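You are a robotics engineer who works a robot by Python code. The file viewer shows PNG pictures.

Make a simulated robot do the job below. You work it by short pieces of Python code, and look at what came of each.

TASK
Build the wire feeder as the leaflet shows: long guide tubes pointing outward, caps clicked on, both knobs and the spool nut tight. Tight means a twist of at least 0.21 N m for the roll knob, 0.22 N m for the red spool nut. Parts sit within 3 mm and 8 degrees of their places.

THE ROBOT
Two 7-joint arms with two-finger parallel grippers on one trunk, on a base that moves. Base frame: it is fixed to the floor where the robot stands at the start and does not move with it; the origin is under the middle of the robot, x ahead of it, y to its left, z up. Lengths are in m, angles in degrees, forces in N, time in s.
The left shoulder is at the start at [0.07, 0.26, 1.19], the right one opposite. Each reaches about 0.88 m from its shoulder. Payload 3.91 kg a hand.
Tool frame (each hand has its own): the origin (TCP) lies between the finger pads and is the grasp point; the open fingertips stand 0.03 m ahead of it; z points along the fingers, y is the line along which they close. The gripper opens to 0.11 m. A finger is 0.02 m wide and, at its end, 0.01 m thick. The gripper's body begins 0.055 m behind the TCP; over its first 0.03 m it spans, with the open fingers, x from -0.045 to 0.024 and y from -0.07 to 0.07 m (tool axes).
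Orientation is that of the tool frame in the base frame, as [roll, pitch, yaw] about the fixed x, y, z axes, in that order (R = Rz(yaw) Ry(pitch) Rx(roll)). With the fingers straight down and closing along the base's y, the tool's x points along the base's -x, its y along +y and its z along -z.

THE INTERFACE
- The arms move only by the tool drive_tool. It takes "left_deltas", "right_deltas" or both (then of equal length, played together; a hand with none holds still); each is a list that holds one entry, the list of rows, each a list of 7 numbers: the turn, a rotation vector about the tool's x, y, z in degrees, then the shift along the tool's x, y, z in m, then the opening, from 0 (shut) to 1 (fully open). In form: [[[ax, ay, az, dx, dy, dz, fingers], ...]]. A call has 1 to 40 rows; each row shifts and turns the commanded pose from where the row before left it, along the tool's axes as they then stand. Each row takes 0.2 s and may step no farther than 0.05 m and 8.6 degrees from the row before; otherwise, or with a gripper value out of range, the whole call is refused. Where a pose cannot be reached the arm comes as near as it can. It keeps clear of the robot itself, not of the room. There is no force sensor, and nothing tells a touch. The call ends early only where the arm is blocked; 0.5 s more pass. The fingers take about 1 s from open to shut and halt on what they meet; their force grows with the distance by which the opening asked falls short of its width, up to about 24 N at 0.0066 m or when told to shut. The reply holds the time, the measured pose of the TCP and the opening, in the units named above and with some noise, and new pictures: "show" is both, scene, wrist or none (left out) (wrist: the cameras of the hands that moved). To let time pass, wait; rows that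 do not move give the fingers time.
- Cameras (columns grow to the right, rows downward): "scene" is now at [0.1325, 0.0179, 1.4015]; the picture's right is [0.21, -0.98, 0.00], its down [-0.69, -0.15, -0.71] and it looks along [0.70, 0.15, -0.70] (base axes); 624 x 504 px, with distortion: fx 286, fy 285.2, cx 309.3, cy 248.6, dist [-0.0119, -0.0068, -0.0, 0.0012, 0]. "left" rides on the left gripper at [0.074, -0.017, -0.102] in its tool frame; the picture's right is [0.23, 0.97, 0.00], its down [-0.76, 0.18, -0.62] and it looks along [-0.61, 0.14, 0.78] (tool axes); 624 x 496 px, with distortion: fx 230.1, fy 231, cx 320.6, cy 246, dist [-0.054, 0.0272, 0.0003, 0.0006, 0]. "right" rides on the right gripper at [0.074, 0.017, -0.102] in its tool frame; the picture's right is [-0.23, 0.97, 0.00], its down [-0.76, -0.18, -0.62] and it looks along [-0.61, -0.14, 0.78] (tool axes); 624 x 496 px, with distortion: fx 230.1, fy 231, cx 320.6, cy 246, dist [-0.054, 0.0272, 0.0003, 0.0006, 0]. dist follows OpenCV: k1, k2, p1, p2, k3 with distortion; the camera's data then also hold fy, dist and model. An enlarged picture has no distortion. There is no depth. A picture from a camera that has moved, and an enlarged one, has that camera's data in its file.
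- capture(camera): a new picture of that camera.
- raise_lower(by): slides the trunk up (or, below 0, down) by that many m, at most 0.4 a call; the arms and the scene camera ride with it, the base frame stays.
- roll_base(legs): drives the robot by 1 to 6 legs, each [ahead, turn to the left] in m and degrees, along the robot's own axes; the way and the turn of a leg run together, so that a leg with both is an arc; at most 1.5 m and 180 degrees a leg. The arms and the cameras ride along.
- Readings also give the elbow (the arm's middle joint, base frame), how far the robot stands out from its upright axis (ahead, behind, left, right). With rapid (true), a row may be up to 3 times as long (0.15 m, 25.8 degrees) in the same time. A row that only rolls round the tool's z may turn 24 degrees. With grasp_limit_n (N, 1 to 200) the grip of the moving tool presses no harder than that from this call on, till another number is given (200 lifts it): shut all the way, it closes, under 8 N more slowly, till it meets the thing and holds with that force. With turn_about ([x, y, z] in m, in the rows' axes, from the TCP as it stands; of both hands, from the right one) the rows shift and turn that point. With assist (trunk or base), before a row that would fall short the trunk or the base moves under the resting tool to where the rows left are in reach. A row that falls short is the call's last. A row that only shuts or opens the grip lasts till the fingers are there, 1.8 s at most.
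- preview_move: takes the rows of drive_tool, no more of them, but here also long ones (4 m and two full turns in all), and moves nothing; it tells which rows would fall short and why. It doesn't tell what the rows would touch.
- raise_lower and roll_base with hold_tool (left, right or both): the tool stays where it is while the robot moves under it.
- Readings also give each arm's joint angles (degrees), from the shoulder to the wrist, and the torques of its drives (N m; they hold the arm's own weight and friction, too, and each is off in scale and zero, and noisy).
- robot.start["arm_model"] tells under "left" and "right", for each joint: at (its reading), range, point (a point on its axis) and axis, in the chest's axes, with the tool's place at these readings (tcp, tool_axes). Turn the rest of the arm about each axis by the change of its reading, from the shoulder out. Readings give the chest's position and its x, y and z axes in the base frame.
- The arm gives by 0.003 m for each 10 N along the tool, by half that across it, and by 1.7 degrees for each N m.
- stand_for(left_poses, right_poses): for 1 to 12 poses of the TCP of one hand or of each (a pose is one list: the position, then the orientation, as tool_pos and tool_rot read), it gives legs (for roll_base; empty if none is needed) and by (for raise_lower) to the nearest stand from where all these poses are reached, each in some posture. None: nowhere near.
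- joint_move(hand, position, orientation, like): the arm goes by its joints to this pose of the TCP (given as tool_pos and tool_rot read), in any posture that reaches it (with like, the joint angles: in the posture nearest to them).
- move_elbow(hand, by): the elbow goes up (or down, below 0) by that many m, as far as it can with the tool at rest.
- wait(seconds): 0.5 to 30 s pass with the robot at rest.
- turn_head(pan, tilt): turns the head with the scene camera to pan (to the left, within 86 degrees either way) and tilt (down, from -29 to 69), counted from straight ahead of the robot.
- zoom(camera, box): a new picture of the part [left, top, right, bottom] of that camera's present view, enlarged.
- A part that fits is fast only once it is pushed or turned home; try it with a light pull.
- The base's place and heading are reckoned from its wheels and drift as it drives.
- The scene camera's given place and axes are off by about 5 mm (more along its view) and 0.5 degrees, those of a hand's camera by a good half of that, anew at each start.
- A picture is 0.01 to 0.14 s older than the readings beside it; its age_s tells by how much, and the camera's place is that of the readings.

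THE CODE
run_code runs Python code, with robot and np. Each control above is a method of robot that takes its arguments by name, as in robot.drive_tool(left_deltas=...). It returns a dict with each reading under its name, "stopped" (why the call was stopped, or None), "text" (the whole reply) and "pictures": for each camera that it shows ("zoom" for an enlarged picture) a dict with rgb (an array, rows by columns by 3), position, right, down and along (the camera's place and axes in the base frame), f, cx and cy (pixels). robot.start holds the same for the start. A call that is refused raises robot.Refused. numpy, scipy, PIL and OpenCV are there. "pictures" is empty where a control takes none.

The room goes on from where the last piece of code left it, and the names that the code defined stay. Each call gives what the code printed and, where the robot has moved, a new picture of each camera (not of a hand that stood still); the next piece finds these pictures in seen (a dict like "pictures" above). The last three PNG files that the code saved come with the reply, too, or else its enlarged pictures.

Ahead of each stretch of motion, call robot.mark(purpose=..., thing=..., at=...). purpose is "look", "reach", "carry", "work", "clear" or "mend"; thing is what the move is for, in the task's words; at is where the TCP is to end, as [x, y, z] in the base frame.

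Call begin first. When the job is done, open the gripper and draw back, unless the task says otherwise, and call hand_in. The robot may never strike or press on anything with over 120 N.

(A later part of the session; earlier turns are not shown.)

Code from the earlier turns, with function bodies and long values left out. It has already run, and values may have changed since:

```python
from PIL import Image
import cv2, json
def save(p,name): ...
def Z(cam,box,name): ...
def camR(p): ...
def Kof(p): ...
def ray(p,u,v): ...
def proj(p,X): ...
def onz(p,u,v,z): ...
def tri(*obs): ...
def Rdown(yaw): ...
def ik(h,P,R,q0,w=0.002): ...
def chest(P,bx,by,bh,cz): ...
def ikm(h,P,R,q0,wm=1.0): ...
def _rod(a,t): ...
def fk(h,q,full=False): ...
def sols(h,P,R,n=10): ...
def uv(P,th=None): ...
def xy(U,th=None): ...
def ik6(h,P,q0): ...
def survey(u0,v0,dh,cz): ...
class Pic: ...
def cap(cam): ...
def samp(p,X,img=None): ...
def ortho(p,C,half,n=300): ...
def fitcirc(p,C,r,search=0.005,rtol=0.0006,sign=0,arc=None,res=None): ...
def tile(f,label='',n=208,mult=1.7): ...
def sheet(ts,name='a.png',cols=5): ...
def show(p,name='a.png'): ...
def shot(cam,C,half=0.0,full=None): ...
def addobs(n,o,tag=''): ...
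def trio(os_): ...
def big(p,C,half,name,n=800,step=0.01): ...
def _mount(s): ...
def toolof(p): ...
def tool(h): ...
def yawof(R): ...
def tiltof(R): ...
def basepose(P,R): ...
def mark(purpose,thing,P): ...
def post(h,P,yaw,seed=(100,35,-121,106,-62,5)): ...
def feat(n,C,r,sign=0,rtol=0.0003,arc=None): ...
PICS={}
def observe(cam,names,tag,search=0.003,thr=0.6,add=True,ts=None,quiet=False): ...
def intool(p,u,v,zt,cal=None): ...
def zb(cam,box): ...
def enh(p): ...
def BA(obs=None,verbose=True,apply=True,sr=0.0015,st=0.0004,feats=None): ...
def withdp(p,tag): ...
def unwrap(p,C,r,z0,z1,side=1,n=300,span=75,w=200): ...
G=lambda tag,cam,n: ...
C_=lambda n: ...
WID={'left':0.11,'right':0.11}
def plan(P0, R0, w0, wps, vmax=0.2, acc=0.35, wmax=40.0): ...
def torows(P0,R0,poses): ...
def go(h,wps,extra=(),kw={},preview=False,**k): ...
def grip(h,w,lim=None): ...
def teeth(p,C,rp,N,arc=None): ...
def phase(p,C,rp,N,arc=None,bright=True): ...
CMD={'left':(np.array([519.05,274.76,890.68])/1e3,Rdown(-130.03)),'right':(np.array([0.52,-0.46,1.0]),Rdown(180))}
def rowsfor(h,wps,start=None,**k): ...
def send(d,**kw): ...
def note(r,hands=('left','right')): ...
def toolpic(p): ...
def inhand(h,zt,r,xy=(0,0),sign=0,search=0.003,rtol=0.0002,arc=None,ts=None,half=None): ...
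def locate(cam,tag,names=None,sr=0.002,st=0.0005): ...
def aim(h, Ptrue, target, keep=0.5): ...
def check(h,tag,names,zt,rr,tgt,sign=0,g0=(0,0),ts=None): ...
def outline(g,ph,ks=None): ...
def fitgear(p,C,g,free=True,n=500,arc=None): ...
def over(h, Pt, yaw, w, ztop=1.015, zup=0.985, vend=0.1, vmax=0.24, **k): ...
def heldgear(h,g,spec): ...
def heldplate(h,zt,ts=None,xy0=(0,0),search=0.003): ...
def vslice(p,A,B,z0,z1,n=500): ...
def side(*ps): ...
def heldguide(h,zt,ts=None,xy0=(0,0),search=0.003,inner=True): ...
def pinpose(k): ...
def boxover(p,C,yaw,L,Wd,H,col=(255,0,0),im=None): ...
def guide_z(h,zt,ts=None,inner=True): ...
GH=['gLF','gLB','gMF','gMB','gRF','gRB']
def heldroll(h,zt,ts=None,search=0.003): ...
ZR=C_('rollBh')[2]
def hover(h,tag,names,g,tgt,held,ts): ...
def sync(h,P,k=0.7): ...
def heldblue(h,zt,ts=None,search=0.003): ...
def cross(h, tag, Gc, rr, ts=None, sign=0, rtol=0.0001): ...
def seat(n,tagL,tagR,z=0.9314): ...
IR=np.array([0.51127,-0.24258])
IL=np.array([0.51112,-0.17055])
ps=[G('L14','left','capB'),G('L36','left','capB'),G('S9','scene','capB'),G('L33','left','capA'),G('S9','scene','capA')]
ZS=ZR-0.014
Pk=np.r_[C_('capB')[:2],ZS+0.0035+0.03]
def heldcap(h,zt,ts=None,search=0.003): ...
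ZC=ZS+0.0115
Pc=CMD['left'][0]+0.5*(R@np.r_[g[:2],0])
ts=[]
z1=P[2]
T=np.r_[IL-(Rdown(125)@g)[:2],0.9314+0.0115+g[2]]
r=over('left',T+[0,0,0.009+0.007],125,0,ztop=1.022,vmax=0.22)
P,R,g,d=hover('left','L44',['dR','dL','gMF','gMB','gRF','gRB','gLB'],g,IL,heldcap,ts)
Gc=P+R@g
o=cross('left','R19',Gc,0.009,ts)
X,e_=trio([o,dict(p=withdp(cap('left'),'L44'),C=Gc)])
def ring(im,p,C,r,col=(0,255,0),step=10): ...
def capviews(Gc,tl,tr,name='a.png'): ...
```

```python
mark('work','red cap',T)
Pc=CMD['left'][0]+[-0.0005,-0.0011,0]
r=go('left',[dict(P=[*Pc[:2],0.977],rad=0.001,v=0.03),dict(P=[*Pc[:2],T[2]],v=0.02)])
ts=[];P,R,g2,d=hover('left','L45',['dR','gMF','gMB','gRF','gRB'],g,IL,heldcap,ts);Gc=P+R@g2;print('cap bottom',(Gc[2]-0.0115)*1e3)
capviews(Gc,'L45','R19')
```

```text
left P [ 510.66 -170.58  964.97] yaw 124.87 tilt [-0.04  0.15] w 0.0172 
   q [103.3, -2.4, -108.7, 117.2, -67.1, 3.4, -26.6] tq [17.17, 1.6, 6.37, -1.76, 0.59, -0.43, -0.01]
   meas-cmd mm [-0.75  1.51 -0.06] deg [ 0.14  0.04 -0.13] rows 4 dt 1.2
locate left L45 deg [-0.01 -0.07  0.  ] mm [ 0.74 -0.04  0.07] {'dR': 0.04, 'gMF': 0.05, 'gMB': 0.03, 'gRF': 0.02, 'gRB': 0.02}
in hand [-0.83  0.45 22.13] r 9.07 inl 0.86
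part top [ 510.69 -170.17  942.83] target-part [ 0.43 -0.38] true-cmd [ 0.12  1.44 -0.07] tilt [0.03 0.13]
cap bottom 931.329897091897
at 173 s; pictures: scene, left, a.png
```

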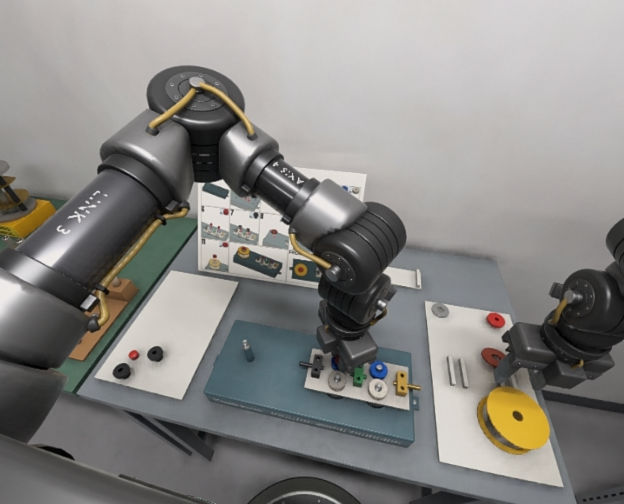

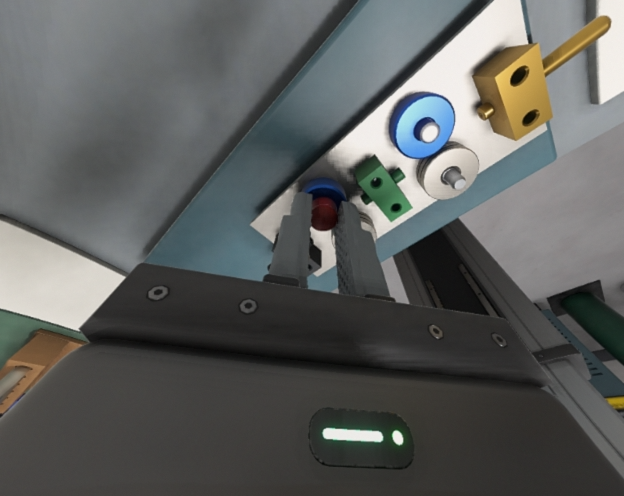

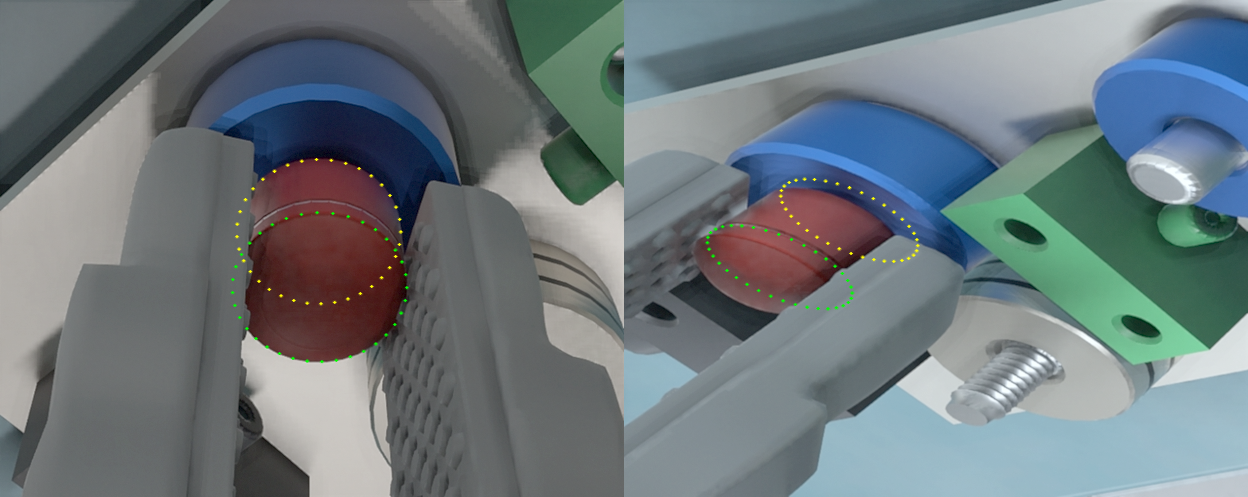

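```python
observe('right',GH+['dR'],'R20',search=0.003,quiet=True);locate('right','R20')
def capgap(tag,C,name=None):
    p=withdp(shot('right',np.r_[C,0.936],0.015),tag);t=p.pose()[1];a0=np.arctan2(t[1]-C[1],t[0]-C[0]);out=[]
    im=unwrap(p,np.r_[C,0],0.009,0.925,0.950,n=500,span=70,w=300)
    return im
sheet([capgap('R20',IL)],'b.png');capviews(Gc,'L45','R20')
```

```text
locate right R20 deg [ 0.04  0.01 -0.02] mm [-0.1  -0.84  0.11] {'gMF': 0.08, 'gMB': 0.15, 'gRF': 0.1, 'gRB': 0.06, 'dR': 0.06}
at 173 s; pictures: b.png, a.png
```

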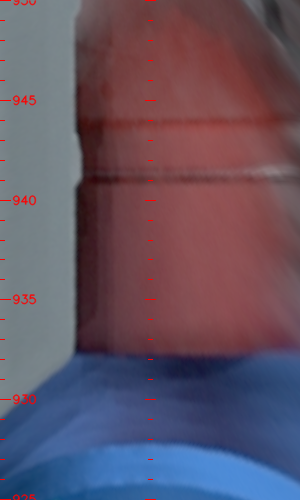

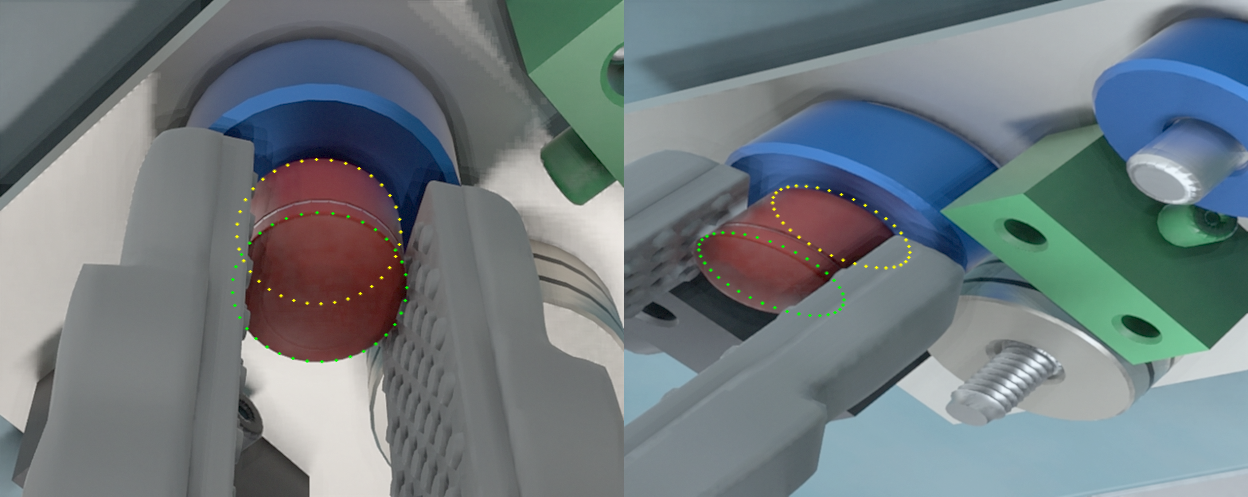

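```python
Pn=CMD['left'][0]+[0.0004,-0.0004,0]
r=go('left',[dict(P=Pn-[0,0,0.007],v=0.012)])
ts=[];P,R,g3,d=hover('left','L46',['dR','gMF','gMB','gRF','gRB'],g,IL,heldcap,ts);Gc=P+R@g3;print('cap bottom',(Gc[2]-0.0115)*1e3)
observe('right',GH+['dR'],'R21',search=0.003,quiet=True);locate('right','R21')
sheet([capgap('R21',IL)],'b.png');capviews(Gc,'L46','R21')
```

```text
left P [ 511.36 -171.36  964.79] yaw 124.80 tilt [0.46 0.15] w 0.0169 
   q [103.1, -2.6, -108.9, 117.0, -67.2, 2.9, -26.6] tq [11.8, -0.95, 2.99, -0.93, 1.27, -0.18, -0.01]
   meas-cmd mm [-0.45  1.13  6.76] deg [ 0.15 -0.46 -0.2 ] rows 4 dt 1.1
locate left L46 deg [ 0.11 -0.06  0.04] mm [ 0.19  0.41 -0.68] {'dR': 0.03, 'gMF': 0.04, 'gMB': 0.01, 'gRF': 0.01, 'gRB': 0.06}
in hand [-1.62  0.56 22.13] r 9.16 inl 0.93
part top [ 510.42 -169.69  942.02] target-part [ 0.7  -0.86] true-cmd [-0.2   1.68  6.12] tilt [0.51 0.26]
cap bottom 930.5155358307339
locate right R21 deg [0.04 0.12 0.11] mm [-0.7  -0.4   0.25] {'gMF': 0.09, 'gRF': 0.05, 'gRB': 0.02, 'dR': 0.04}
at 174 s; pictures: scene, b.png, a.png
```

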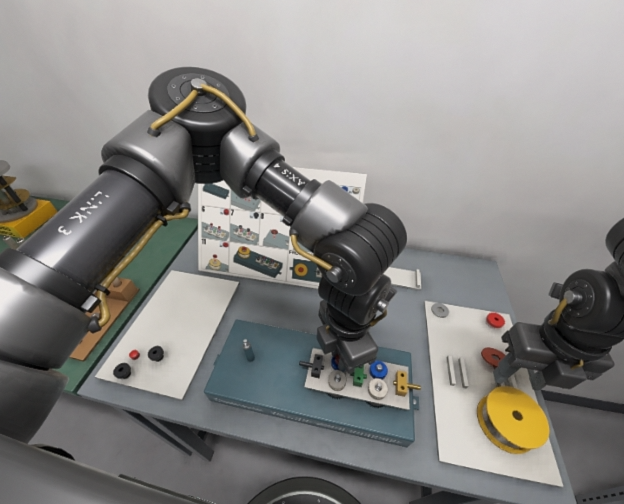

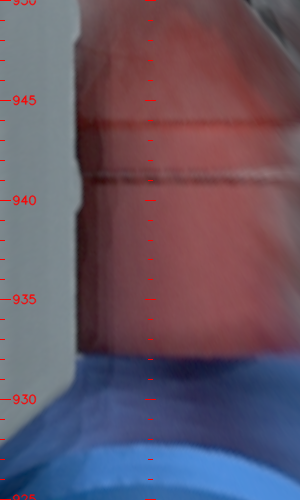

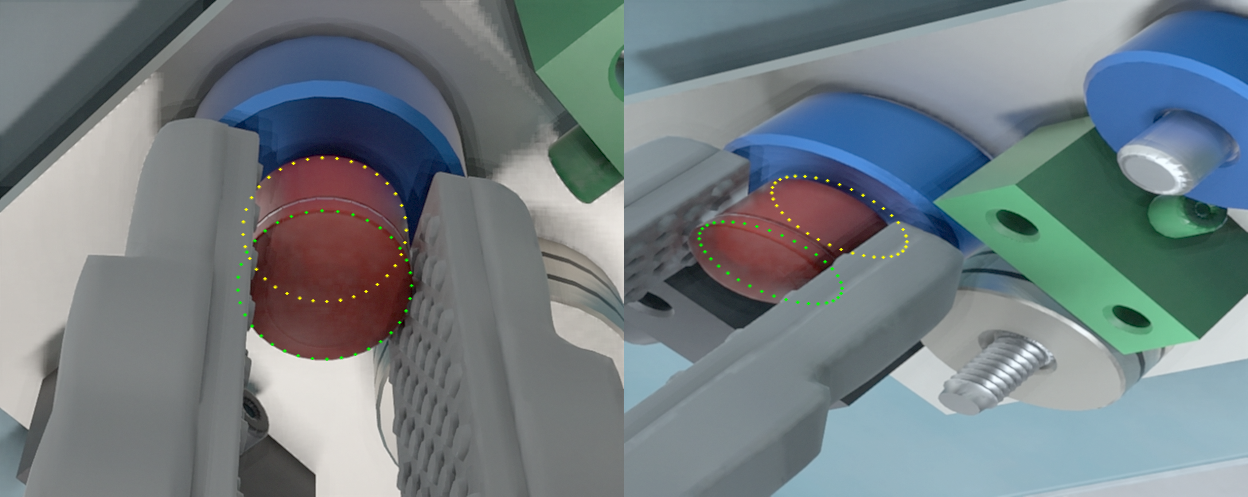

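```python
Pn=CMD['left'][0].copy();Pn[2]=0.9668;Pn[1]-=0.0004
r=go('left',[dict(P=Pn,v=0.02)])
ts=[];P,R,g3,d=hover('left','L47',['dR','gMF','gMB','gRF','gRB'],g-[0,0,0.001],IL,heldcap,ts);Gc=P+R@g3;print('cap bottom',(Gc[2]-0.0115)*1e3)
observe('right',GH+['dR'],'R22',search=0.003,quiet=True);locate('right','R22')
sheet([capgap('R22',IL)],'b.png');capviews(Gc,'L47','R22')
```

```text
left P [ 512.87 -171.23  965.29] yaw 124.91 tilt [0.1  0.32] w 0.017 
   q [103.1, -2.6, -108.8, 117.1, -67.3, 3.2, -26.5] tq [20.11, 1.07, 9.34, -2.18, 0.92, -0.35, -0.01]
   meas-cmd mm [ 1.06  1.65 -1.51] deg [ 0.32 -0.1  -0.09] rows 3 dt 0.9
locate left L47 deg [ 0.06  0.01 -0.08] mm [-0.94  0.19 -1.27] {'dR': 0.05, 'gMF': 0.05, 'gMB': 0.06, 'gRF': 0.06, 'gRB': 0.09}
in hand [-1.22  0.46 21.13] r 9.11 inl 0.92
part top [ 510.93 -169.97  942.96] target-part [ 0.19 -0.58] true-cmd [ 0.16  2.03 -2.71] tilt [0.08 0.39]
cap bottom 931.4629482140112
locate right R22 deg [ 0.03  0.02 -0.01] mm [-0.15  0.11  0.26] {'gMF': 0.01, 'gMB': 0.04, 'gRF': 0.03, 'gRB': 0.04, 'dR': 0.07}
at 175 s; pictures: scene, b.png, a.png
```

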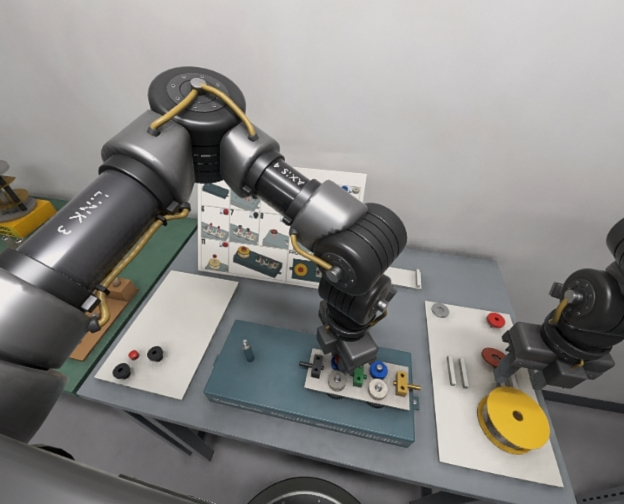

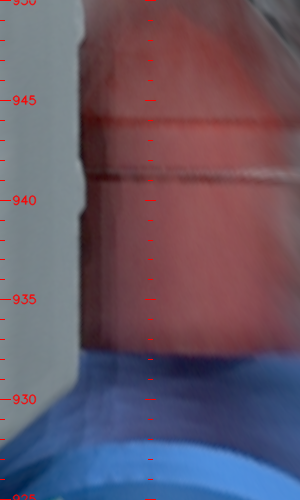

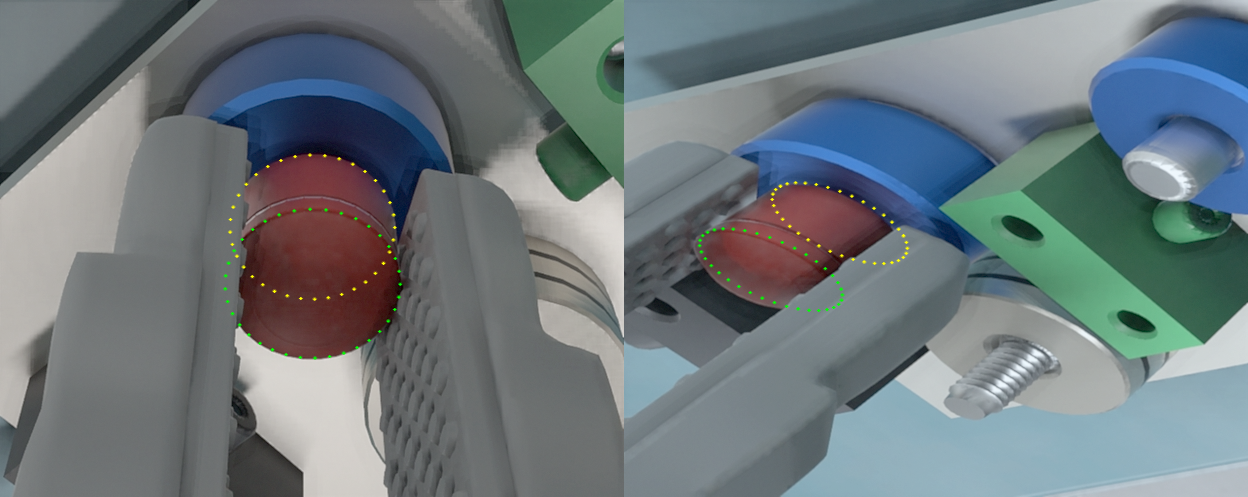

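```python
mark('clear','red cap',CMD['left'][0]+[0,0,0.04])
r=send({'left':[[0,0,0,0,0,0.002,0.028/0.11],[0,0,0,0,0,0,0.028/0.11]]})
Pk=np.r_[C_('capA')[:2],ZS+0.0035+0.03]
mark('reach','second red cap',Pk)
r=over('left',Pk+[0,0,0.03],165,0.031,ztop=1.012)
ts=[];observe('left',['knob1','knob2'],'L48',ts=ts);P,R=locate('left','L48');g=heldcap('left',P[2]-ZC,ts,search=0.004);sheet(ts,'a.png',6);print('true-cmd',(P-CMD['left'][0])*1e3)
show(shot('right',[0.494,-0.2,0.93],0.05),'b.png')
```

```text
left P [ 511.25 -173.34  963.23] yaw 125.02 tilt [ 0.11 -0.19] w 0.0281 
   q [103.0, -2.3, -108.6, 117.2, -67.1, 2.9, -26.4] tq [17.78, 2.32, 5.96, -1.1, -0.11, -0.05, 0.02]
   meas-cmd mm [-0.56 -0.46 -1.57] deg [-0.19 -0.11  0.02] rows 2 dt 0.9
left P [ 486.25   61.13 1013.83] yaw 146.44 tilt [-0.8   0.29] w 0.0289 
   q [132.1, 21.7, -147.3, 143.9, -37.6, -0.9, -22.1] tq [14.44, -1.16, 2.14, -1.21, -0.27, -0.03, 0.05]
   meas-cmd mm [  24.34 -199.76   91.98] deg [  0.16   0.84 -18.55] rows 17 dt 2.6
knob1 left [471.43 209.22 883.53] d [1.28 0.28] r 4.27 inl 1.00 
knob2 left [423.65 255.12 883.54] d [1.27 0.37] r 4.22 inl 0.99 
locate left L48 deg [-0.04  0.09  0.08] mm [-0.58 -0.05 -0.  ] {'knob1': 0.06, 'knob2': 0.04}
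in hand [ -4.01   0.68 144.08] r 8.73 inl 0.35
true-cmd [  23.5611 -199.9817   92.0752]
at 178 s; pictures: scene, left, a.png, b.png
```

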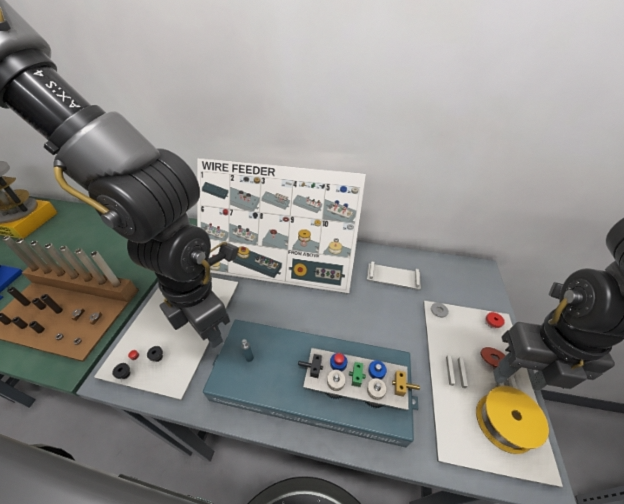

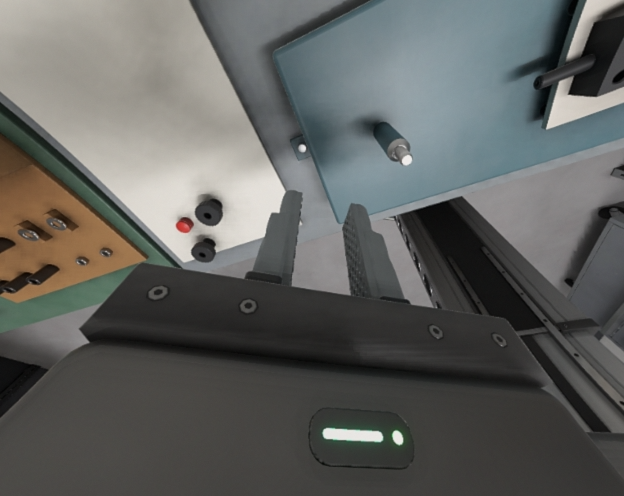

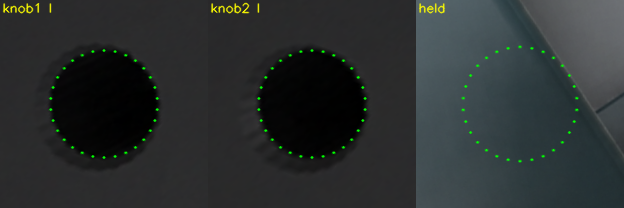

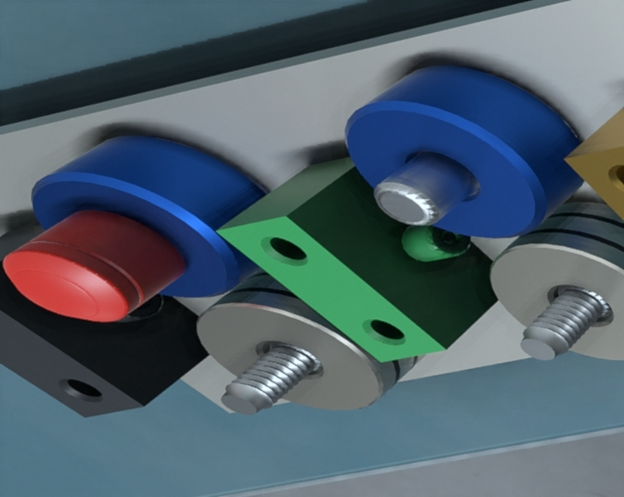

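```python
print(r['text'])
CMD['left']=tool('left');WID['left']=0.029
wps=[dict(P=[0.515,0.15,0.985],yaw=155,w=0.031,rad=0.06),dict(P=[*Pk[:2],0.955],yaw=165,rad=0.03),dict(P=Pk+[0,0,0.03],v=0.08)]
rows=go('left',wps,preview=True,vmax=0.18)
```

```text
clock: 178.4
left_tool_pos: [0.4256, 0.2411, 1.014]
left_tool_rot: [179.7, 0.8, -10.9]
left_width: 0.0289
left_joint angles: [132.1, 21.7, -147.3, 143.9, -37.6, -0.9, -22.1]
left_joint torques: [14.44, -1.16, 2.14, -1.21, -0.27, -0.03, 0.05]
left_elbow: [0.3763, 0.3782, 1.4666]
left hand out of reach, approached as far as the arm can: row 8 (row 8: joint 3, 4 at its end (1 is at the shoulder); short by 0.013 m and 1.0 degrees)
right_tool_pos: [0.6566, -0.2269, 1.0]
right_tool_rot: [-179.8, 0.2, 22.4]
right_width: 0.0466
right_joint angles: [116.2, 41.5, -123.5, 136.7, -65.5, 2.7, -0.4]
right_joint torques: [13.7, -2.85, 4.4, -1.21, 0.01, 0.39, -0.27]
right_elbow: [0.6998, -0.4386, 1.3621]
left joints allow a turn about the tool's z of: [150.0, -190.0]
trunk travel left (down, up): [-0.755, 0.185]
robot x, y, heading: [0.2008, -0.1079, 22.0]
stands out: [0.486, 0.284, 0.458, 0.574]
chest position: [0.1936, -0.1128, 1.2442]
chest axes: [[0.927, 0.3751, 0.0001], [-0.3751, 0.927, 0.0023], [0.0007, -0.0022, 1.0]]
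head pan, tilt: [12.1, 44.5]
11 every row is in reach
at 178 s; pictures: scene
```

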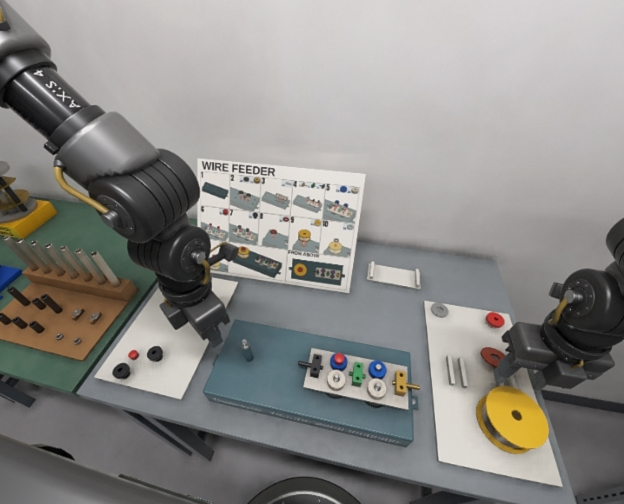

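```python
def go(h,wps,extra=(),kw={},preview=False,**k):
    rows=rowsfor(h,wps,**k)+list(extra);t=robot.preview_move(**{h+'_deltas':[rows]})['text']
    if preview: print(len(rows),t);return rows
    assert 'every row is in reach' in t,t
    r=send({h:rows},**kw);assert 'out of reach' not in r['text'],r['text'];return r
wps[-1]['P']=Pk+[0,0,0.036]
r=go('left',wps,vmax=0.18)
ts=[];observe('left',['knob1','knob2'],'L49',ts=ts);P,R=locate('left','L49');print('true-cmd',(P-CMD['left'][0])*1e3)
c=R.T@(C_('capA')-P);g,_=inhand('left',P[2]-ZC,0.009,c[:2],rtol=0.0002,ts=ts);sheet(ts,'a.png',6)
```

```text
left P [458.95 258.94 924.19] yaw 164.92 tilt [-0.13  0.21] w 0.0309 
   q [111.5, 74.3, -131.0, 134.4, -71.7, -9.8, -48.0] tq [10.41, -4.84, 5.08, 0.62, -0.1, -0.06, 0.02]
   meas-cmd mm [-2.97 -1.95 -3.66] deg [ 0.21  0.13 -0.08] rows 11 dt 2.8
knob1 left [470.98 208.01 883.53] d [ 0.83 -0.93] r 4.28 inl 0.94 
knob2 left [423.74 253.53 883.54] d [ 1.36 -1.21] r 4.25 inl 1.00 
locate left L49 deg [ 0.12  0.12 -0.04] mm [-0.27  0.82  0.64] {'knob1': 0.06, 'knob2': 0.11}
true-cmd [-3.4385 -0.8754 -2.8685]
in hand [ 3.36 -1.28 55.13] r 8.96 inl 1.00
at 181 s; pictures: scene, left, a.png
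```

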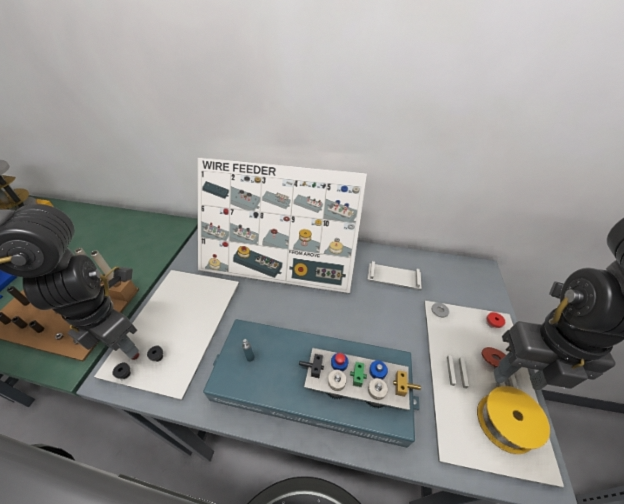

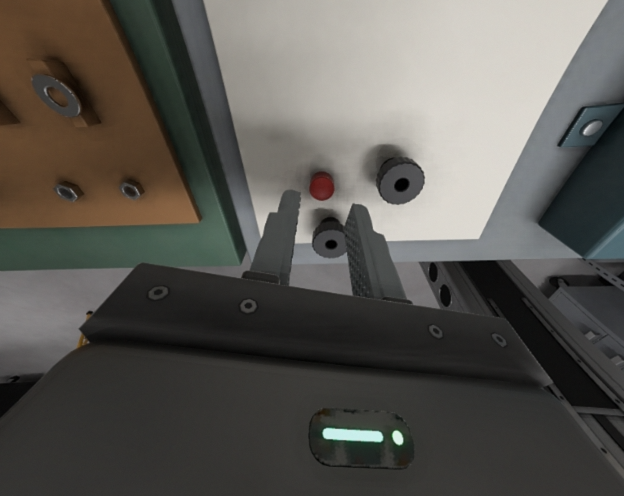

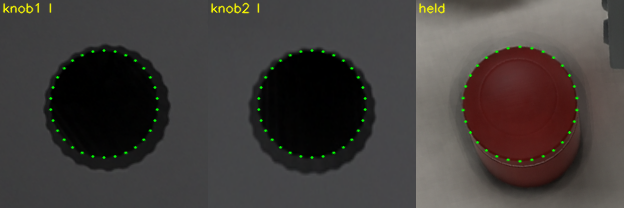

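```python
Pk=np.r_[(P+R@g)[:2],Pk[2]];sync('left',P,0.85)
r=go('left',[dict(P=Pk+[0,0,0.02],v=0.05,rad=0.005),dict(P=Pk,v=0.045)])
ts=[];P,R=tool('left');g=heldcap('left',P[2]-ZC);assert np.abs(g[:2]).max()<0.003
r=grip('left',0,200);assert 0.014<r['left_width']<0.020
observe('left',['knob1','knob2'],'L50',quiet=True);P,R=locate('left','L50');g=heldcap('left',P[2]-ZC,ts);sync('left',P)
T=np.r_[IR-(Rdown(125)@g)[:2],0.932+0.0115+g[2]]
mark('carry','second red cap',T)
def bow(h,Pt,yaw,w,ztop=1.02,um=0.56,vmax=0.22,rad0=0.035):
    P0=CMD[h][0];Pt=np.array(Pt,float);y0=yawof(CMD[h][1]);dy=(yaw-y0+180)%360-180;f=abs(0.07-P0[1])/abs(Pt[1]-P0[1])
    return go(h,[dict(P=[*P0[:2],ztop if P0[1]<0 else ztop-0.04],rad=rad0,v=0.16),dict(P=[um,0.07,ztop],yaw=y0+f*dy,w=w,rad=0.12),dict(P=[*Pt[:2],ztop if Pt[1]<0 else ztop-0.04],yaw=yaw,rad=0.04),dict(P=Pt,v=0.12)],vmax=vmax)
r=bow('left',T+[0,0,0.0155],125,0)
P,R,g,d=hover('left','L51',['gMF','gMB','gRF','gRB'],g,IR,heldcap,ts);Gc=P+R@g
observe('right',GH+['dR'],'R23',search=0.003,quiet=True);locate('right','R23');sheet(ts,'b.png',6);capviews(Gc,'L51','R23')
```

```text
left P [461.8  259.2  893.38] yaw 164.93 tilt [-0.05  0.21] w 0.0309 
   q [103.8, 73.3, -129.4, 130.9, -67.4, -13.7, -51.0] tq [9.9, -3.77, 4.91, 0.56, -0.04, -0.09, 0.0]
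   meas-cmd mm [-0.01 -1.5   1.53] deg [ 0.21  0.05 -0.07] rows 5 dt 1.4
in hand [ 0.07 -0.22 23.53] r 8.99 inl 0.92
left P [462.04 259.3  893.1 ] yaw 164.93 tilt [-0.07  0.21] w 0.0169 
   q [103.8, 73.3, -129.4, 130.9, -67.4, -13.7, -51.0] tq [10.07, -3.41, 4.98, 0.82, -0.11, -0.06, 0.02]
   meas-cmd mm [ 0.23 -1.4   1.25] deg [ 0.21  0.07 -0.07] rows 1 dt 0.8
locate left L50 deg [ 0.12  0.03 -0.04] mm [-0.02  0.92  0.01] {'knob1': 0.05, 'knob2': 0.04}
in hand [-0.13  0.25 23.3 ] r 8.99 inl 0.88
left P [ 511.42 -242.48  982.25] yaw 125.14 tilt [0.11 0.29] w 0.0169 
   q [106.0, -12.4, -107.5, 106.0, -65.9, 9.5, -26.2] tq [17.94, 3.67, 6.31, -1.81, -0.23, 0.05, 0.03]
   meas-cmd mm [-0.13  0.07 -0.05] deg [ 0.29 -0.11  0.13] rows 19 dt 4.3
locate left L51 deg [-0.04  0.08  0.03] mm [-0.48 -0.28  0.26] {'gRF': 0.02, 'gRB': 0.0}
in hand [-0.19  0.31 23.3 ] r 8.98 inl 0.81
part top [ 510.43 -242.77  959.26] target-part [0.84 0.19] true-cmd [-0.77 -0.3   0.26] tilt [0.03 0.25]
locate right R23 deg [-0.02 -0.    0.02] mm [ 0.01 -0.06 -0.01] {'gRF': 0.03, 'gRB': 0.04, 'dR': 0.02}
at 188 s; pictures: scene, left, b.png, a.png
```

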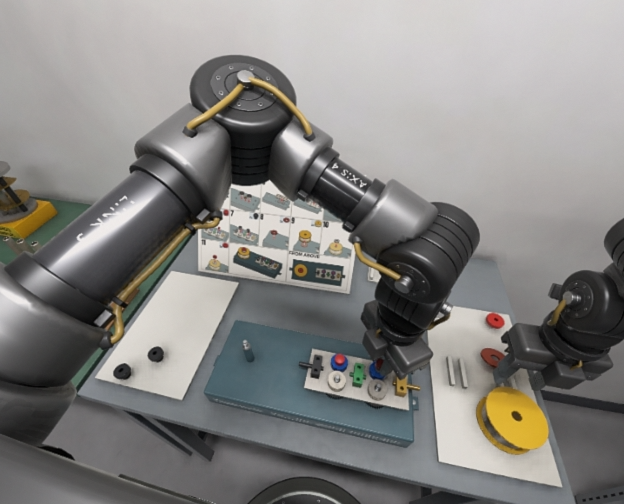

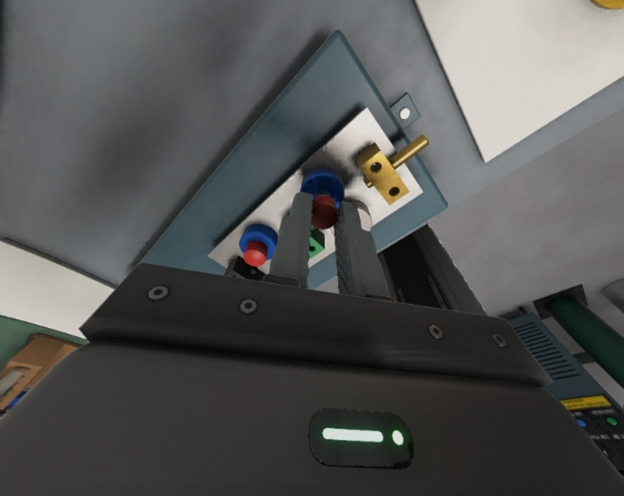

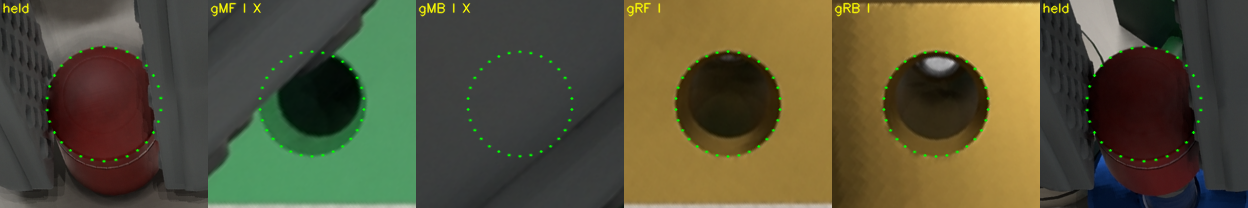

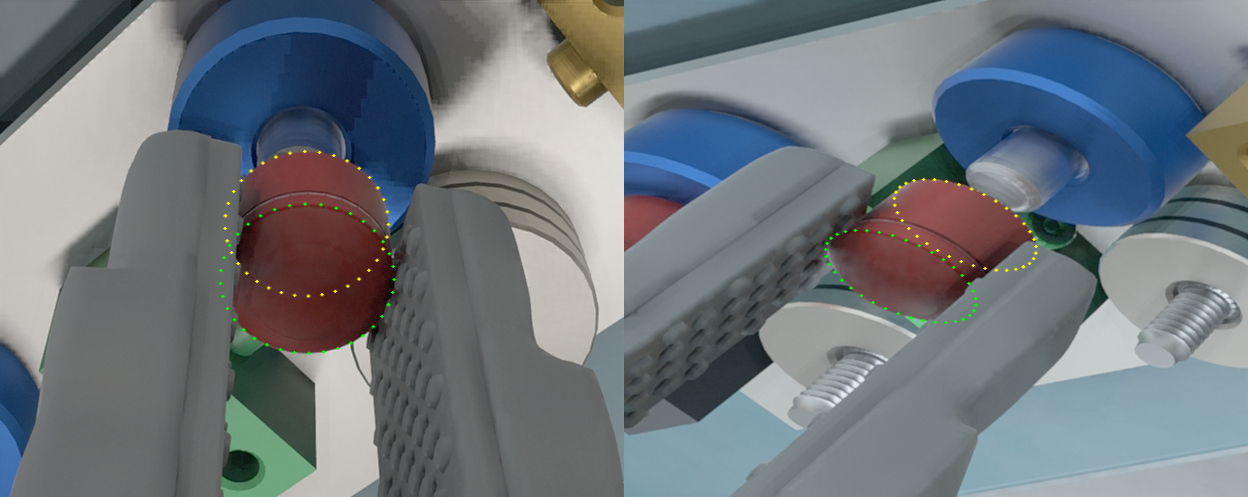

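```python
mark('work','second red cap',T)
Pc=CMD['left'][0]+[0.00055,0.00015,0]
r=go('left',[dict(P=[*Pc[:2],0.979],rad=0.001,v=0.03),dict(P=[*Pc[:2],T[2]],v=0.02)])
ts=[];P,R,g2,d=hover('left','L52',['gMF','gRF','gRB'],g,IR,heldcap,ts);Gc=P+R@g2;print('cap bottom',(Gc[2]-0.0115)*1e3)
observe('right',GH+['dR'],'R24',search=0.003,quiet=True);locate('right','R24');ims=[capgap('R24',IR)]
assert Gc[2]-0.0115<0.9345 and np.linalg.norm(d)<0.0012
Pn=CMD['left'][0]+np.r_[0.7*d,0]
r=go('left',[dict(P=Pn-[0,0,0.0075],v=0.012)])
observe('right',GH+['dR'],'R25',search=0.003,quiet=True);locate('right','R25');ims.append(capgap('R25',IR))
r=go('left',[dict(P=Pn+[0,0,0.0012],v=0.02)])
P,R,g3,d=hover('left','L53',['gMF','gRF','gRB'],g-[0,0,0.001],IR,heldcap,ts)
observe('right',GH+['dR'],'R26',search=0.003,quiet=True);locate('right','R26');ims.append(capgap('R26',IR));sheet(ims,'a.png')
```

```text
left P [ 512.3  -242.82  968.98] yaw 125.23 tilt [0.14 0.24] w 0.0169 
   q [104.4, -12.9, -108.9, 105.1, -65.4, 8.0, -26.9] tq [16.08, 2.71, 4.93, -1.45, -0.03, -0.23, 0.05]
   meas-cmd mm [ 0.2  -0.42  2.18] deg [ 0.24 -0.14  0.23] rows 4 dt 1.0
locate left L52 deg [-0.05 -0.02 -0.02] mm [-0.15  0.01 -0.39] {'gMF': 0.04, 'gRF': 0.02, 'gRB': 0.02}
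in hand [-0.18  0.29 23.3 ] r 8.99 inl 0.73
part top [ 511.91 -242.8   945.23] target-part [-0.64  0.22] true-cmd [ 0.09 -0.47  1.73] tilt [0.16 0.2 ]
cap bottom 933.7341853705631
locate right R24 deg [-0.04 -0.01  0.03] mm [ 0.06 -0.17 -0.07] {'gRF': 0.05, 'gRB': 0.07, 'dR': 0.01}
left P [ 513.56 -242.37  965.81] yaw 125.12 tilt [-0.07 -0.18] w 0.0172 
   q [103.9, -12.5, -109.1, 105.0, -65.0, 7.7, -27.4] tq [12.38, 2.28, 1.36, -1.3, -0.39, -0.16, 0.0]
   meas-cmd mm [ 1.91 -0.13  6.51] deg [-0.18  0.07  0.12] rows 4 dt 1.3
locate right R25 deg [ 0.1   0.04 -0.01] mm [0.03 0.14 0.38] {'gRF': 0.07, 'gRB': 0.07, 'dR': 0.01}
left P [ 511.66 -242.31  966.38] yaw 125.16 tilt [-0.39 -0.12] w 0.0167 
   q [103.9, -12.4, -108.9, 105.2, -65.1, 7.8, -27.3] tq [19.39, 4.42, 6.38, -2.14, -1.0, 0.01, 0.02]
   meas-cmd mm [ 0.01 -0.07 -1.63] deg [-0.12  0.39  0.16] rows 3 dt 0.9
locate left L53 deg [-0.04 -0.05 -0.04] mm [ 0.28 -0.15 -0.12] {'gMF': 0.03, 'gRF': 0.0, 'gRB': 0.02}
in hand [-0.29  0.37 22.3 ] r 9.00 inl 0.80
part top [ 511.44 -242.52  943.88] target-part [-0.17 -0.06] true-cmd [ 0.4  -0.24 -1.82] tilt [-0.34 -0.16]
locate right R26 deg [-0.02 -0.06 -0.06] mm [ 0.34 -0.   -0.08] {'gRF': 0.04, 'gRB': 0.05, 'dR': 0.01}
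at 191 s; pictures: scene, left, a.png
```

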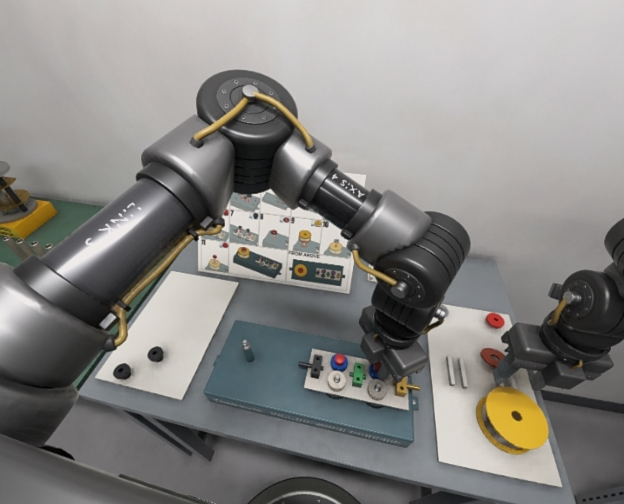

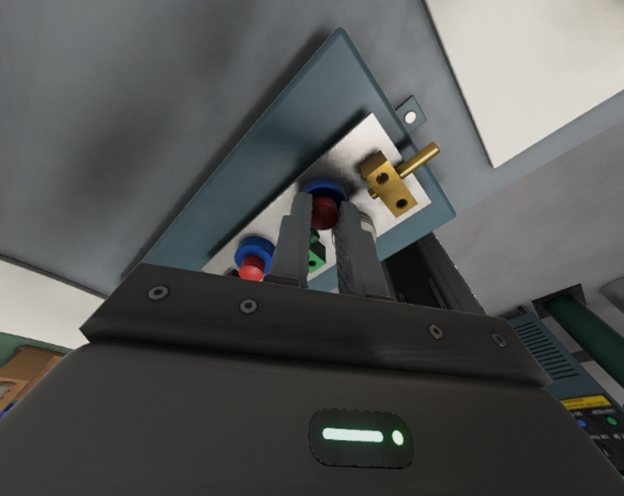

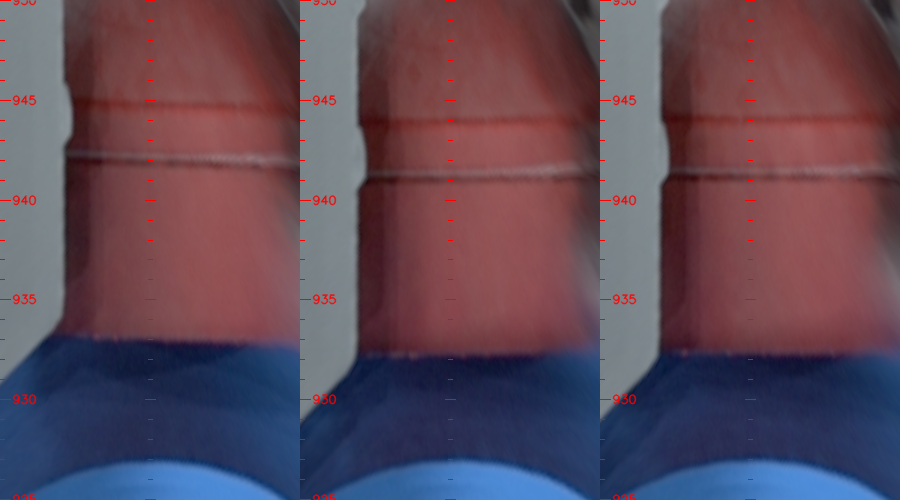

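```python
mark('clear','second red cap',CMD['left'][0]+[0,0,0.04])
r=send({'left':[[0,0,0,0,0,0.0015,0.028/0.11],[0,0,0,0,0,0,0.028/0.11]]})
ZK=C_('knob1')[2]
pk=withdp(shot('scene',C_('knob1')),'S9')
sheet([unwrap(G('L49','left','knob1'),C_('knob1'),0.0152,0.855,0.888,n=400),unwrap(PICS['S9','scene','knob1'],C_('knob1'),0.0152,0.855,0.888,n=400),unwrap(PICS['S9','scene','knob1'],C_('knob1'),0.010,0.855,0.888,n=400)],'b.png')
Pk=np.r_[C_('knob1')[:2],ZK+0.0225]
mark('reach','roll knob',Pk)
P0=CMD['left'][0]
wps=[dict(P=[*P0[:2],1.015],rad=0.02,v=0.16),dict(P=[0.56,0.07,1.015],yaw=245,w=0.044,rad=0.12),dict(P=[*Pk[:2],0.965],yaw=300,rad=0.025),dict(P=Pk+[0,0,0.022],v=0.1)]
r=go('left',wps,vmax=0.2,wmax=42)
def heldknob(h,zt,ts=None,search=0.003): return inhand(h,zt,0.0043,rtol=0.0001,sign=1,search=search,ts=ts)[0]
ts=[];observe('left',['knob1','knob2','sp'],'L54',ts=ts,search=0.004);P,R=locate('left','L54');g=heldknob('left',P[2]-ZK,ts,0.004);sheet(ts,'a.png',6);print('true-cmd',(P-CMD['left'][0])*1e3)
show(shot('left',C_('knob1'),0.02),'c.png')
```

```text
left P [ 512.34 -242.19  966.44] yaw 125.12 tilt [ 0.1  -0.07] w 0.0279 
   q [104.0, -12.6, -109.0, 105.4, -65.3, 7.5, -27.0] tq [17.57, 2.37, 6.1, -1.85, -0.15, -0.01, 0.03]
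   meas-cmd mm [ 0.69  0.05 -0.06] deg [-0.07 -0.1   0.12] rows 2 dt 0.9
left P [469.06 208.15 928.04] yaw -59.97 tilt [-0.25  0.24] w 0.0439 
   q [106.4, 64.8, -126.3, 138.2, -70.6, -10.7, 100.0] tq [11.36, -3.4, 4.66, 0.32, -0.06, -0.04, -0.01]
   meas-cmd mm [-1.09 -0.79  0.01] deg [0.24 0.25 0.03] rows 27 dt 5.8
knob1 left [469.66 208.56 883.53] d [-0.48 -0.38] r 4.31 inl 0.93 
knob2 left [421.43 255.08 883.54] d [-0.95  0.34] r 4.21 inl 0.46 X
sp left [493.27   7.05 971.76] d [-0.62  3.58] r 3.04 inl 0.39 X
locate left L54 deg [ 0.03 -0.04  0.03] mm [0.32 0.27 0.02] {'knob1': 0.02}
in hand [-0.22  0.8  44.54] r 4.31 inl 0.97
true-cmd [-0.6674 -0.4372  0.0369]
at 198 s; pictures: scene, left, b.png, a.png, c.png
```

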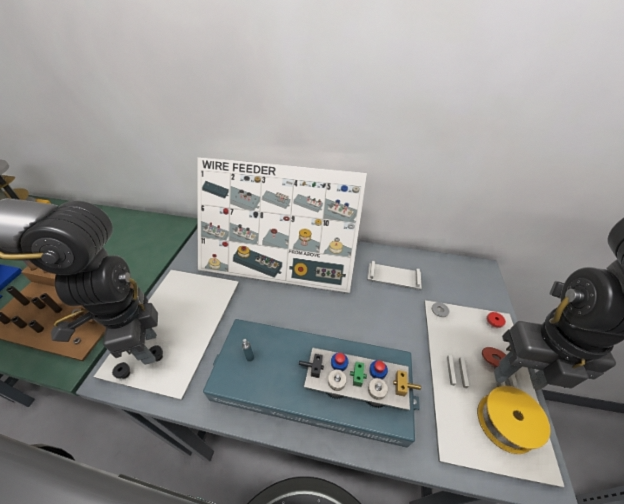

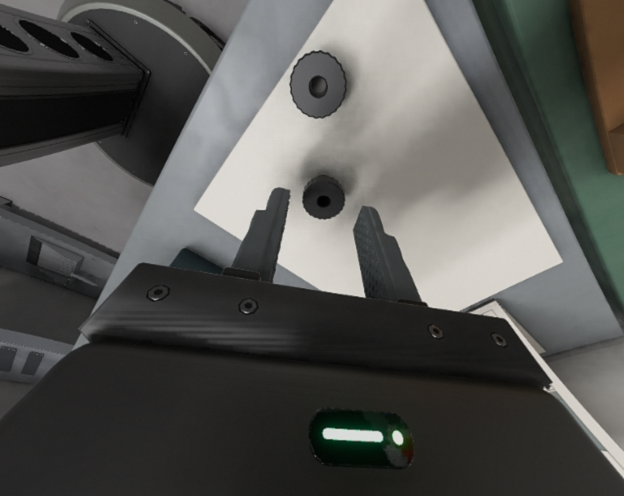

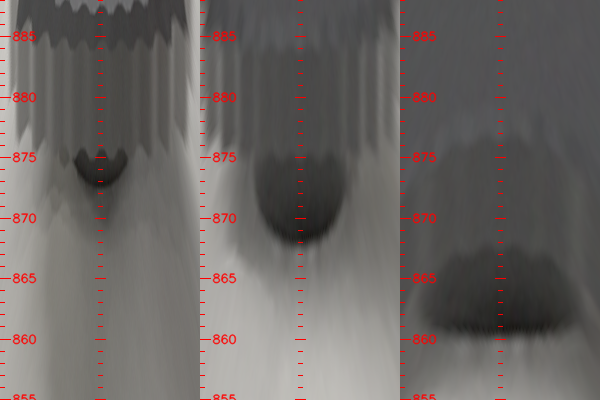

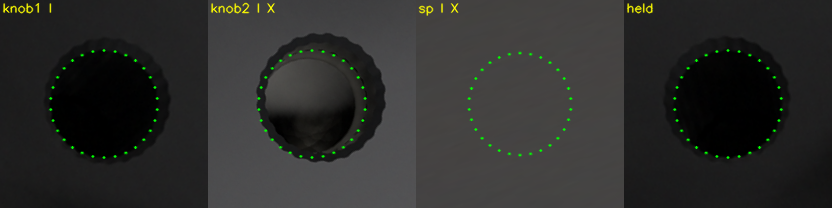

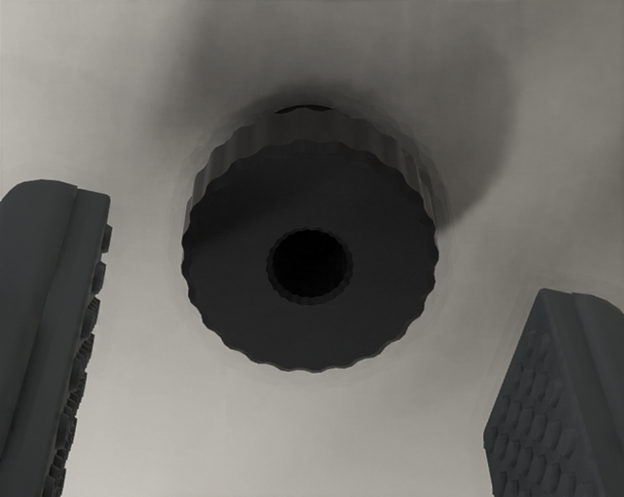

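```python
Pc=CMD['left'][0]+0.5*(R@np.r_[g[:2],0])
r=go('left',[dict(P=[*Pc[:2],Pk[2]],v=0.045)])
ts=[];P,R=tool('left');g=heldknob('left',P[2]-ZK);assert np.abs(g[:2]).max()<0.003;z1=P[2]
r=grip('left',0,12);assert 0.026<r['left_width']<0.033
P,R=tool('left');g=heldknob('left',(P[2]+z1)/2-ZK,ts)
HK=ZK-ZS
T=np.r_[C_('dL')[:2]-(Rdown(300)@g)[:2],0.9434+HK+g[2]]
mark('carry','roll knob',T)
r=bow('left',T+[0,0,0.007],300,0,ztop=1.025)
P,R,g,d=hover('left','L55',['dR','gMF','gMB','gLF','gLB','gRF'],g,C_('dL'),heldknob,ts);Gc=P+R@g
observe('right',GH+['dR'],'R27',search=0.003,quiet=True);locate('right','R27');sheet(ts,'b.png',7)
def knobviews(Gc,tl,tr,name='a.png',cams=('left','right')):
    ims=[]
    for c,t in zip(cams,(tl,tr)):
        p=withdp(shot(c,Gc-[0,0,0.018],0.025),t);im=enh(p).copy();ring(im,p,Gc+[0,0,0.0005],0.0149);ring(im,p,Gc-[0,0,HK],0.009,(255,255,0));ims.append(im[:497])
    Image.fromarray(np.hstack(ims)).save(name)
knobviews(Gc,'L55','R27')
```

```text
left P [470.56 209.66 906.02] yaw -59.90 tilt [-0.24  0.17] w 0.0439 
   q [102.2, 64.1, -126.7, 136.1, -68.1, -14.2, 98.1] tq [11.81, -1.93, 4.46, 0.73, -0.07, -0.07, -0.02]
   meas-cmd mm [ 0.01  0.62 -0.01] deg [0.17 0.24 0.1 ] rows 4 dt 1.1
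in hand [ 0.22  1.11 22.49] r 4.32 inl 0.88
left P [470.75 209.9  905.71] yaw -59.87 tilt [-0.27  0.16] w 0.0289 
   q [102.1, 64.1, -126.7, 136.0, -68.1, -14.1, 98.0] tq [11.93, -2.35, 4.6, 0.7, -0.14, 0.0, 0.02]
   meas-cmd mm [ 0.2   0.86 -0.32] deg [0.16 0.27 0.13] rows 1 dt 1.2
in hand [-0.02  0.25 22.33] r 4.33 inl 0.89
left P [ 478.56 -172.24  997.18] yaw -59.87 tilt [-0.31  0.24] w 0.0289 
   q [108.8, -3.6, -105.9, 124.3, -65.5, 6.5, 157.2] tq [17.34, 3.25, 5.78, -1.61, -0.21, 0.09, -0.02]
   meas-cmd mm [ 1.61 -1.54 -0.73] deg [0.24 0.31 0.13] rows 16 dt 3.7
locate left L55 deg [ 0.01  0.02 -0.  ] mm [-0.08  0.04 -0.05] {'gLF': 0.01, 'gLB': 0.01}
in hand [-0.04  0.27 22.33] r 4.33 inl 0.78
part top [ 478.57 -171.99  974.78] target-part [-1.39  1.41] true-cmd [ 1.5  -1.49 -0.79] tilt [-0.33  0.25]
locate right R27 deg [ 0.07  0.01 -0.1 ] mm [-0.01 -0.14  0.29] {'gLF': 0.01, 'gMF': 0.04, 'gMB': 0.04, 'gRF': 0.07, 'gRB': 0.01, 'dR': 0.04}
at 204 s; pictures: scene, left, b.png, a.png
```

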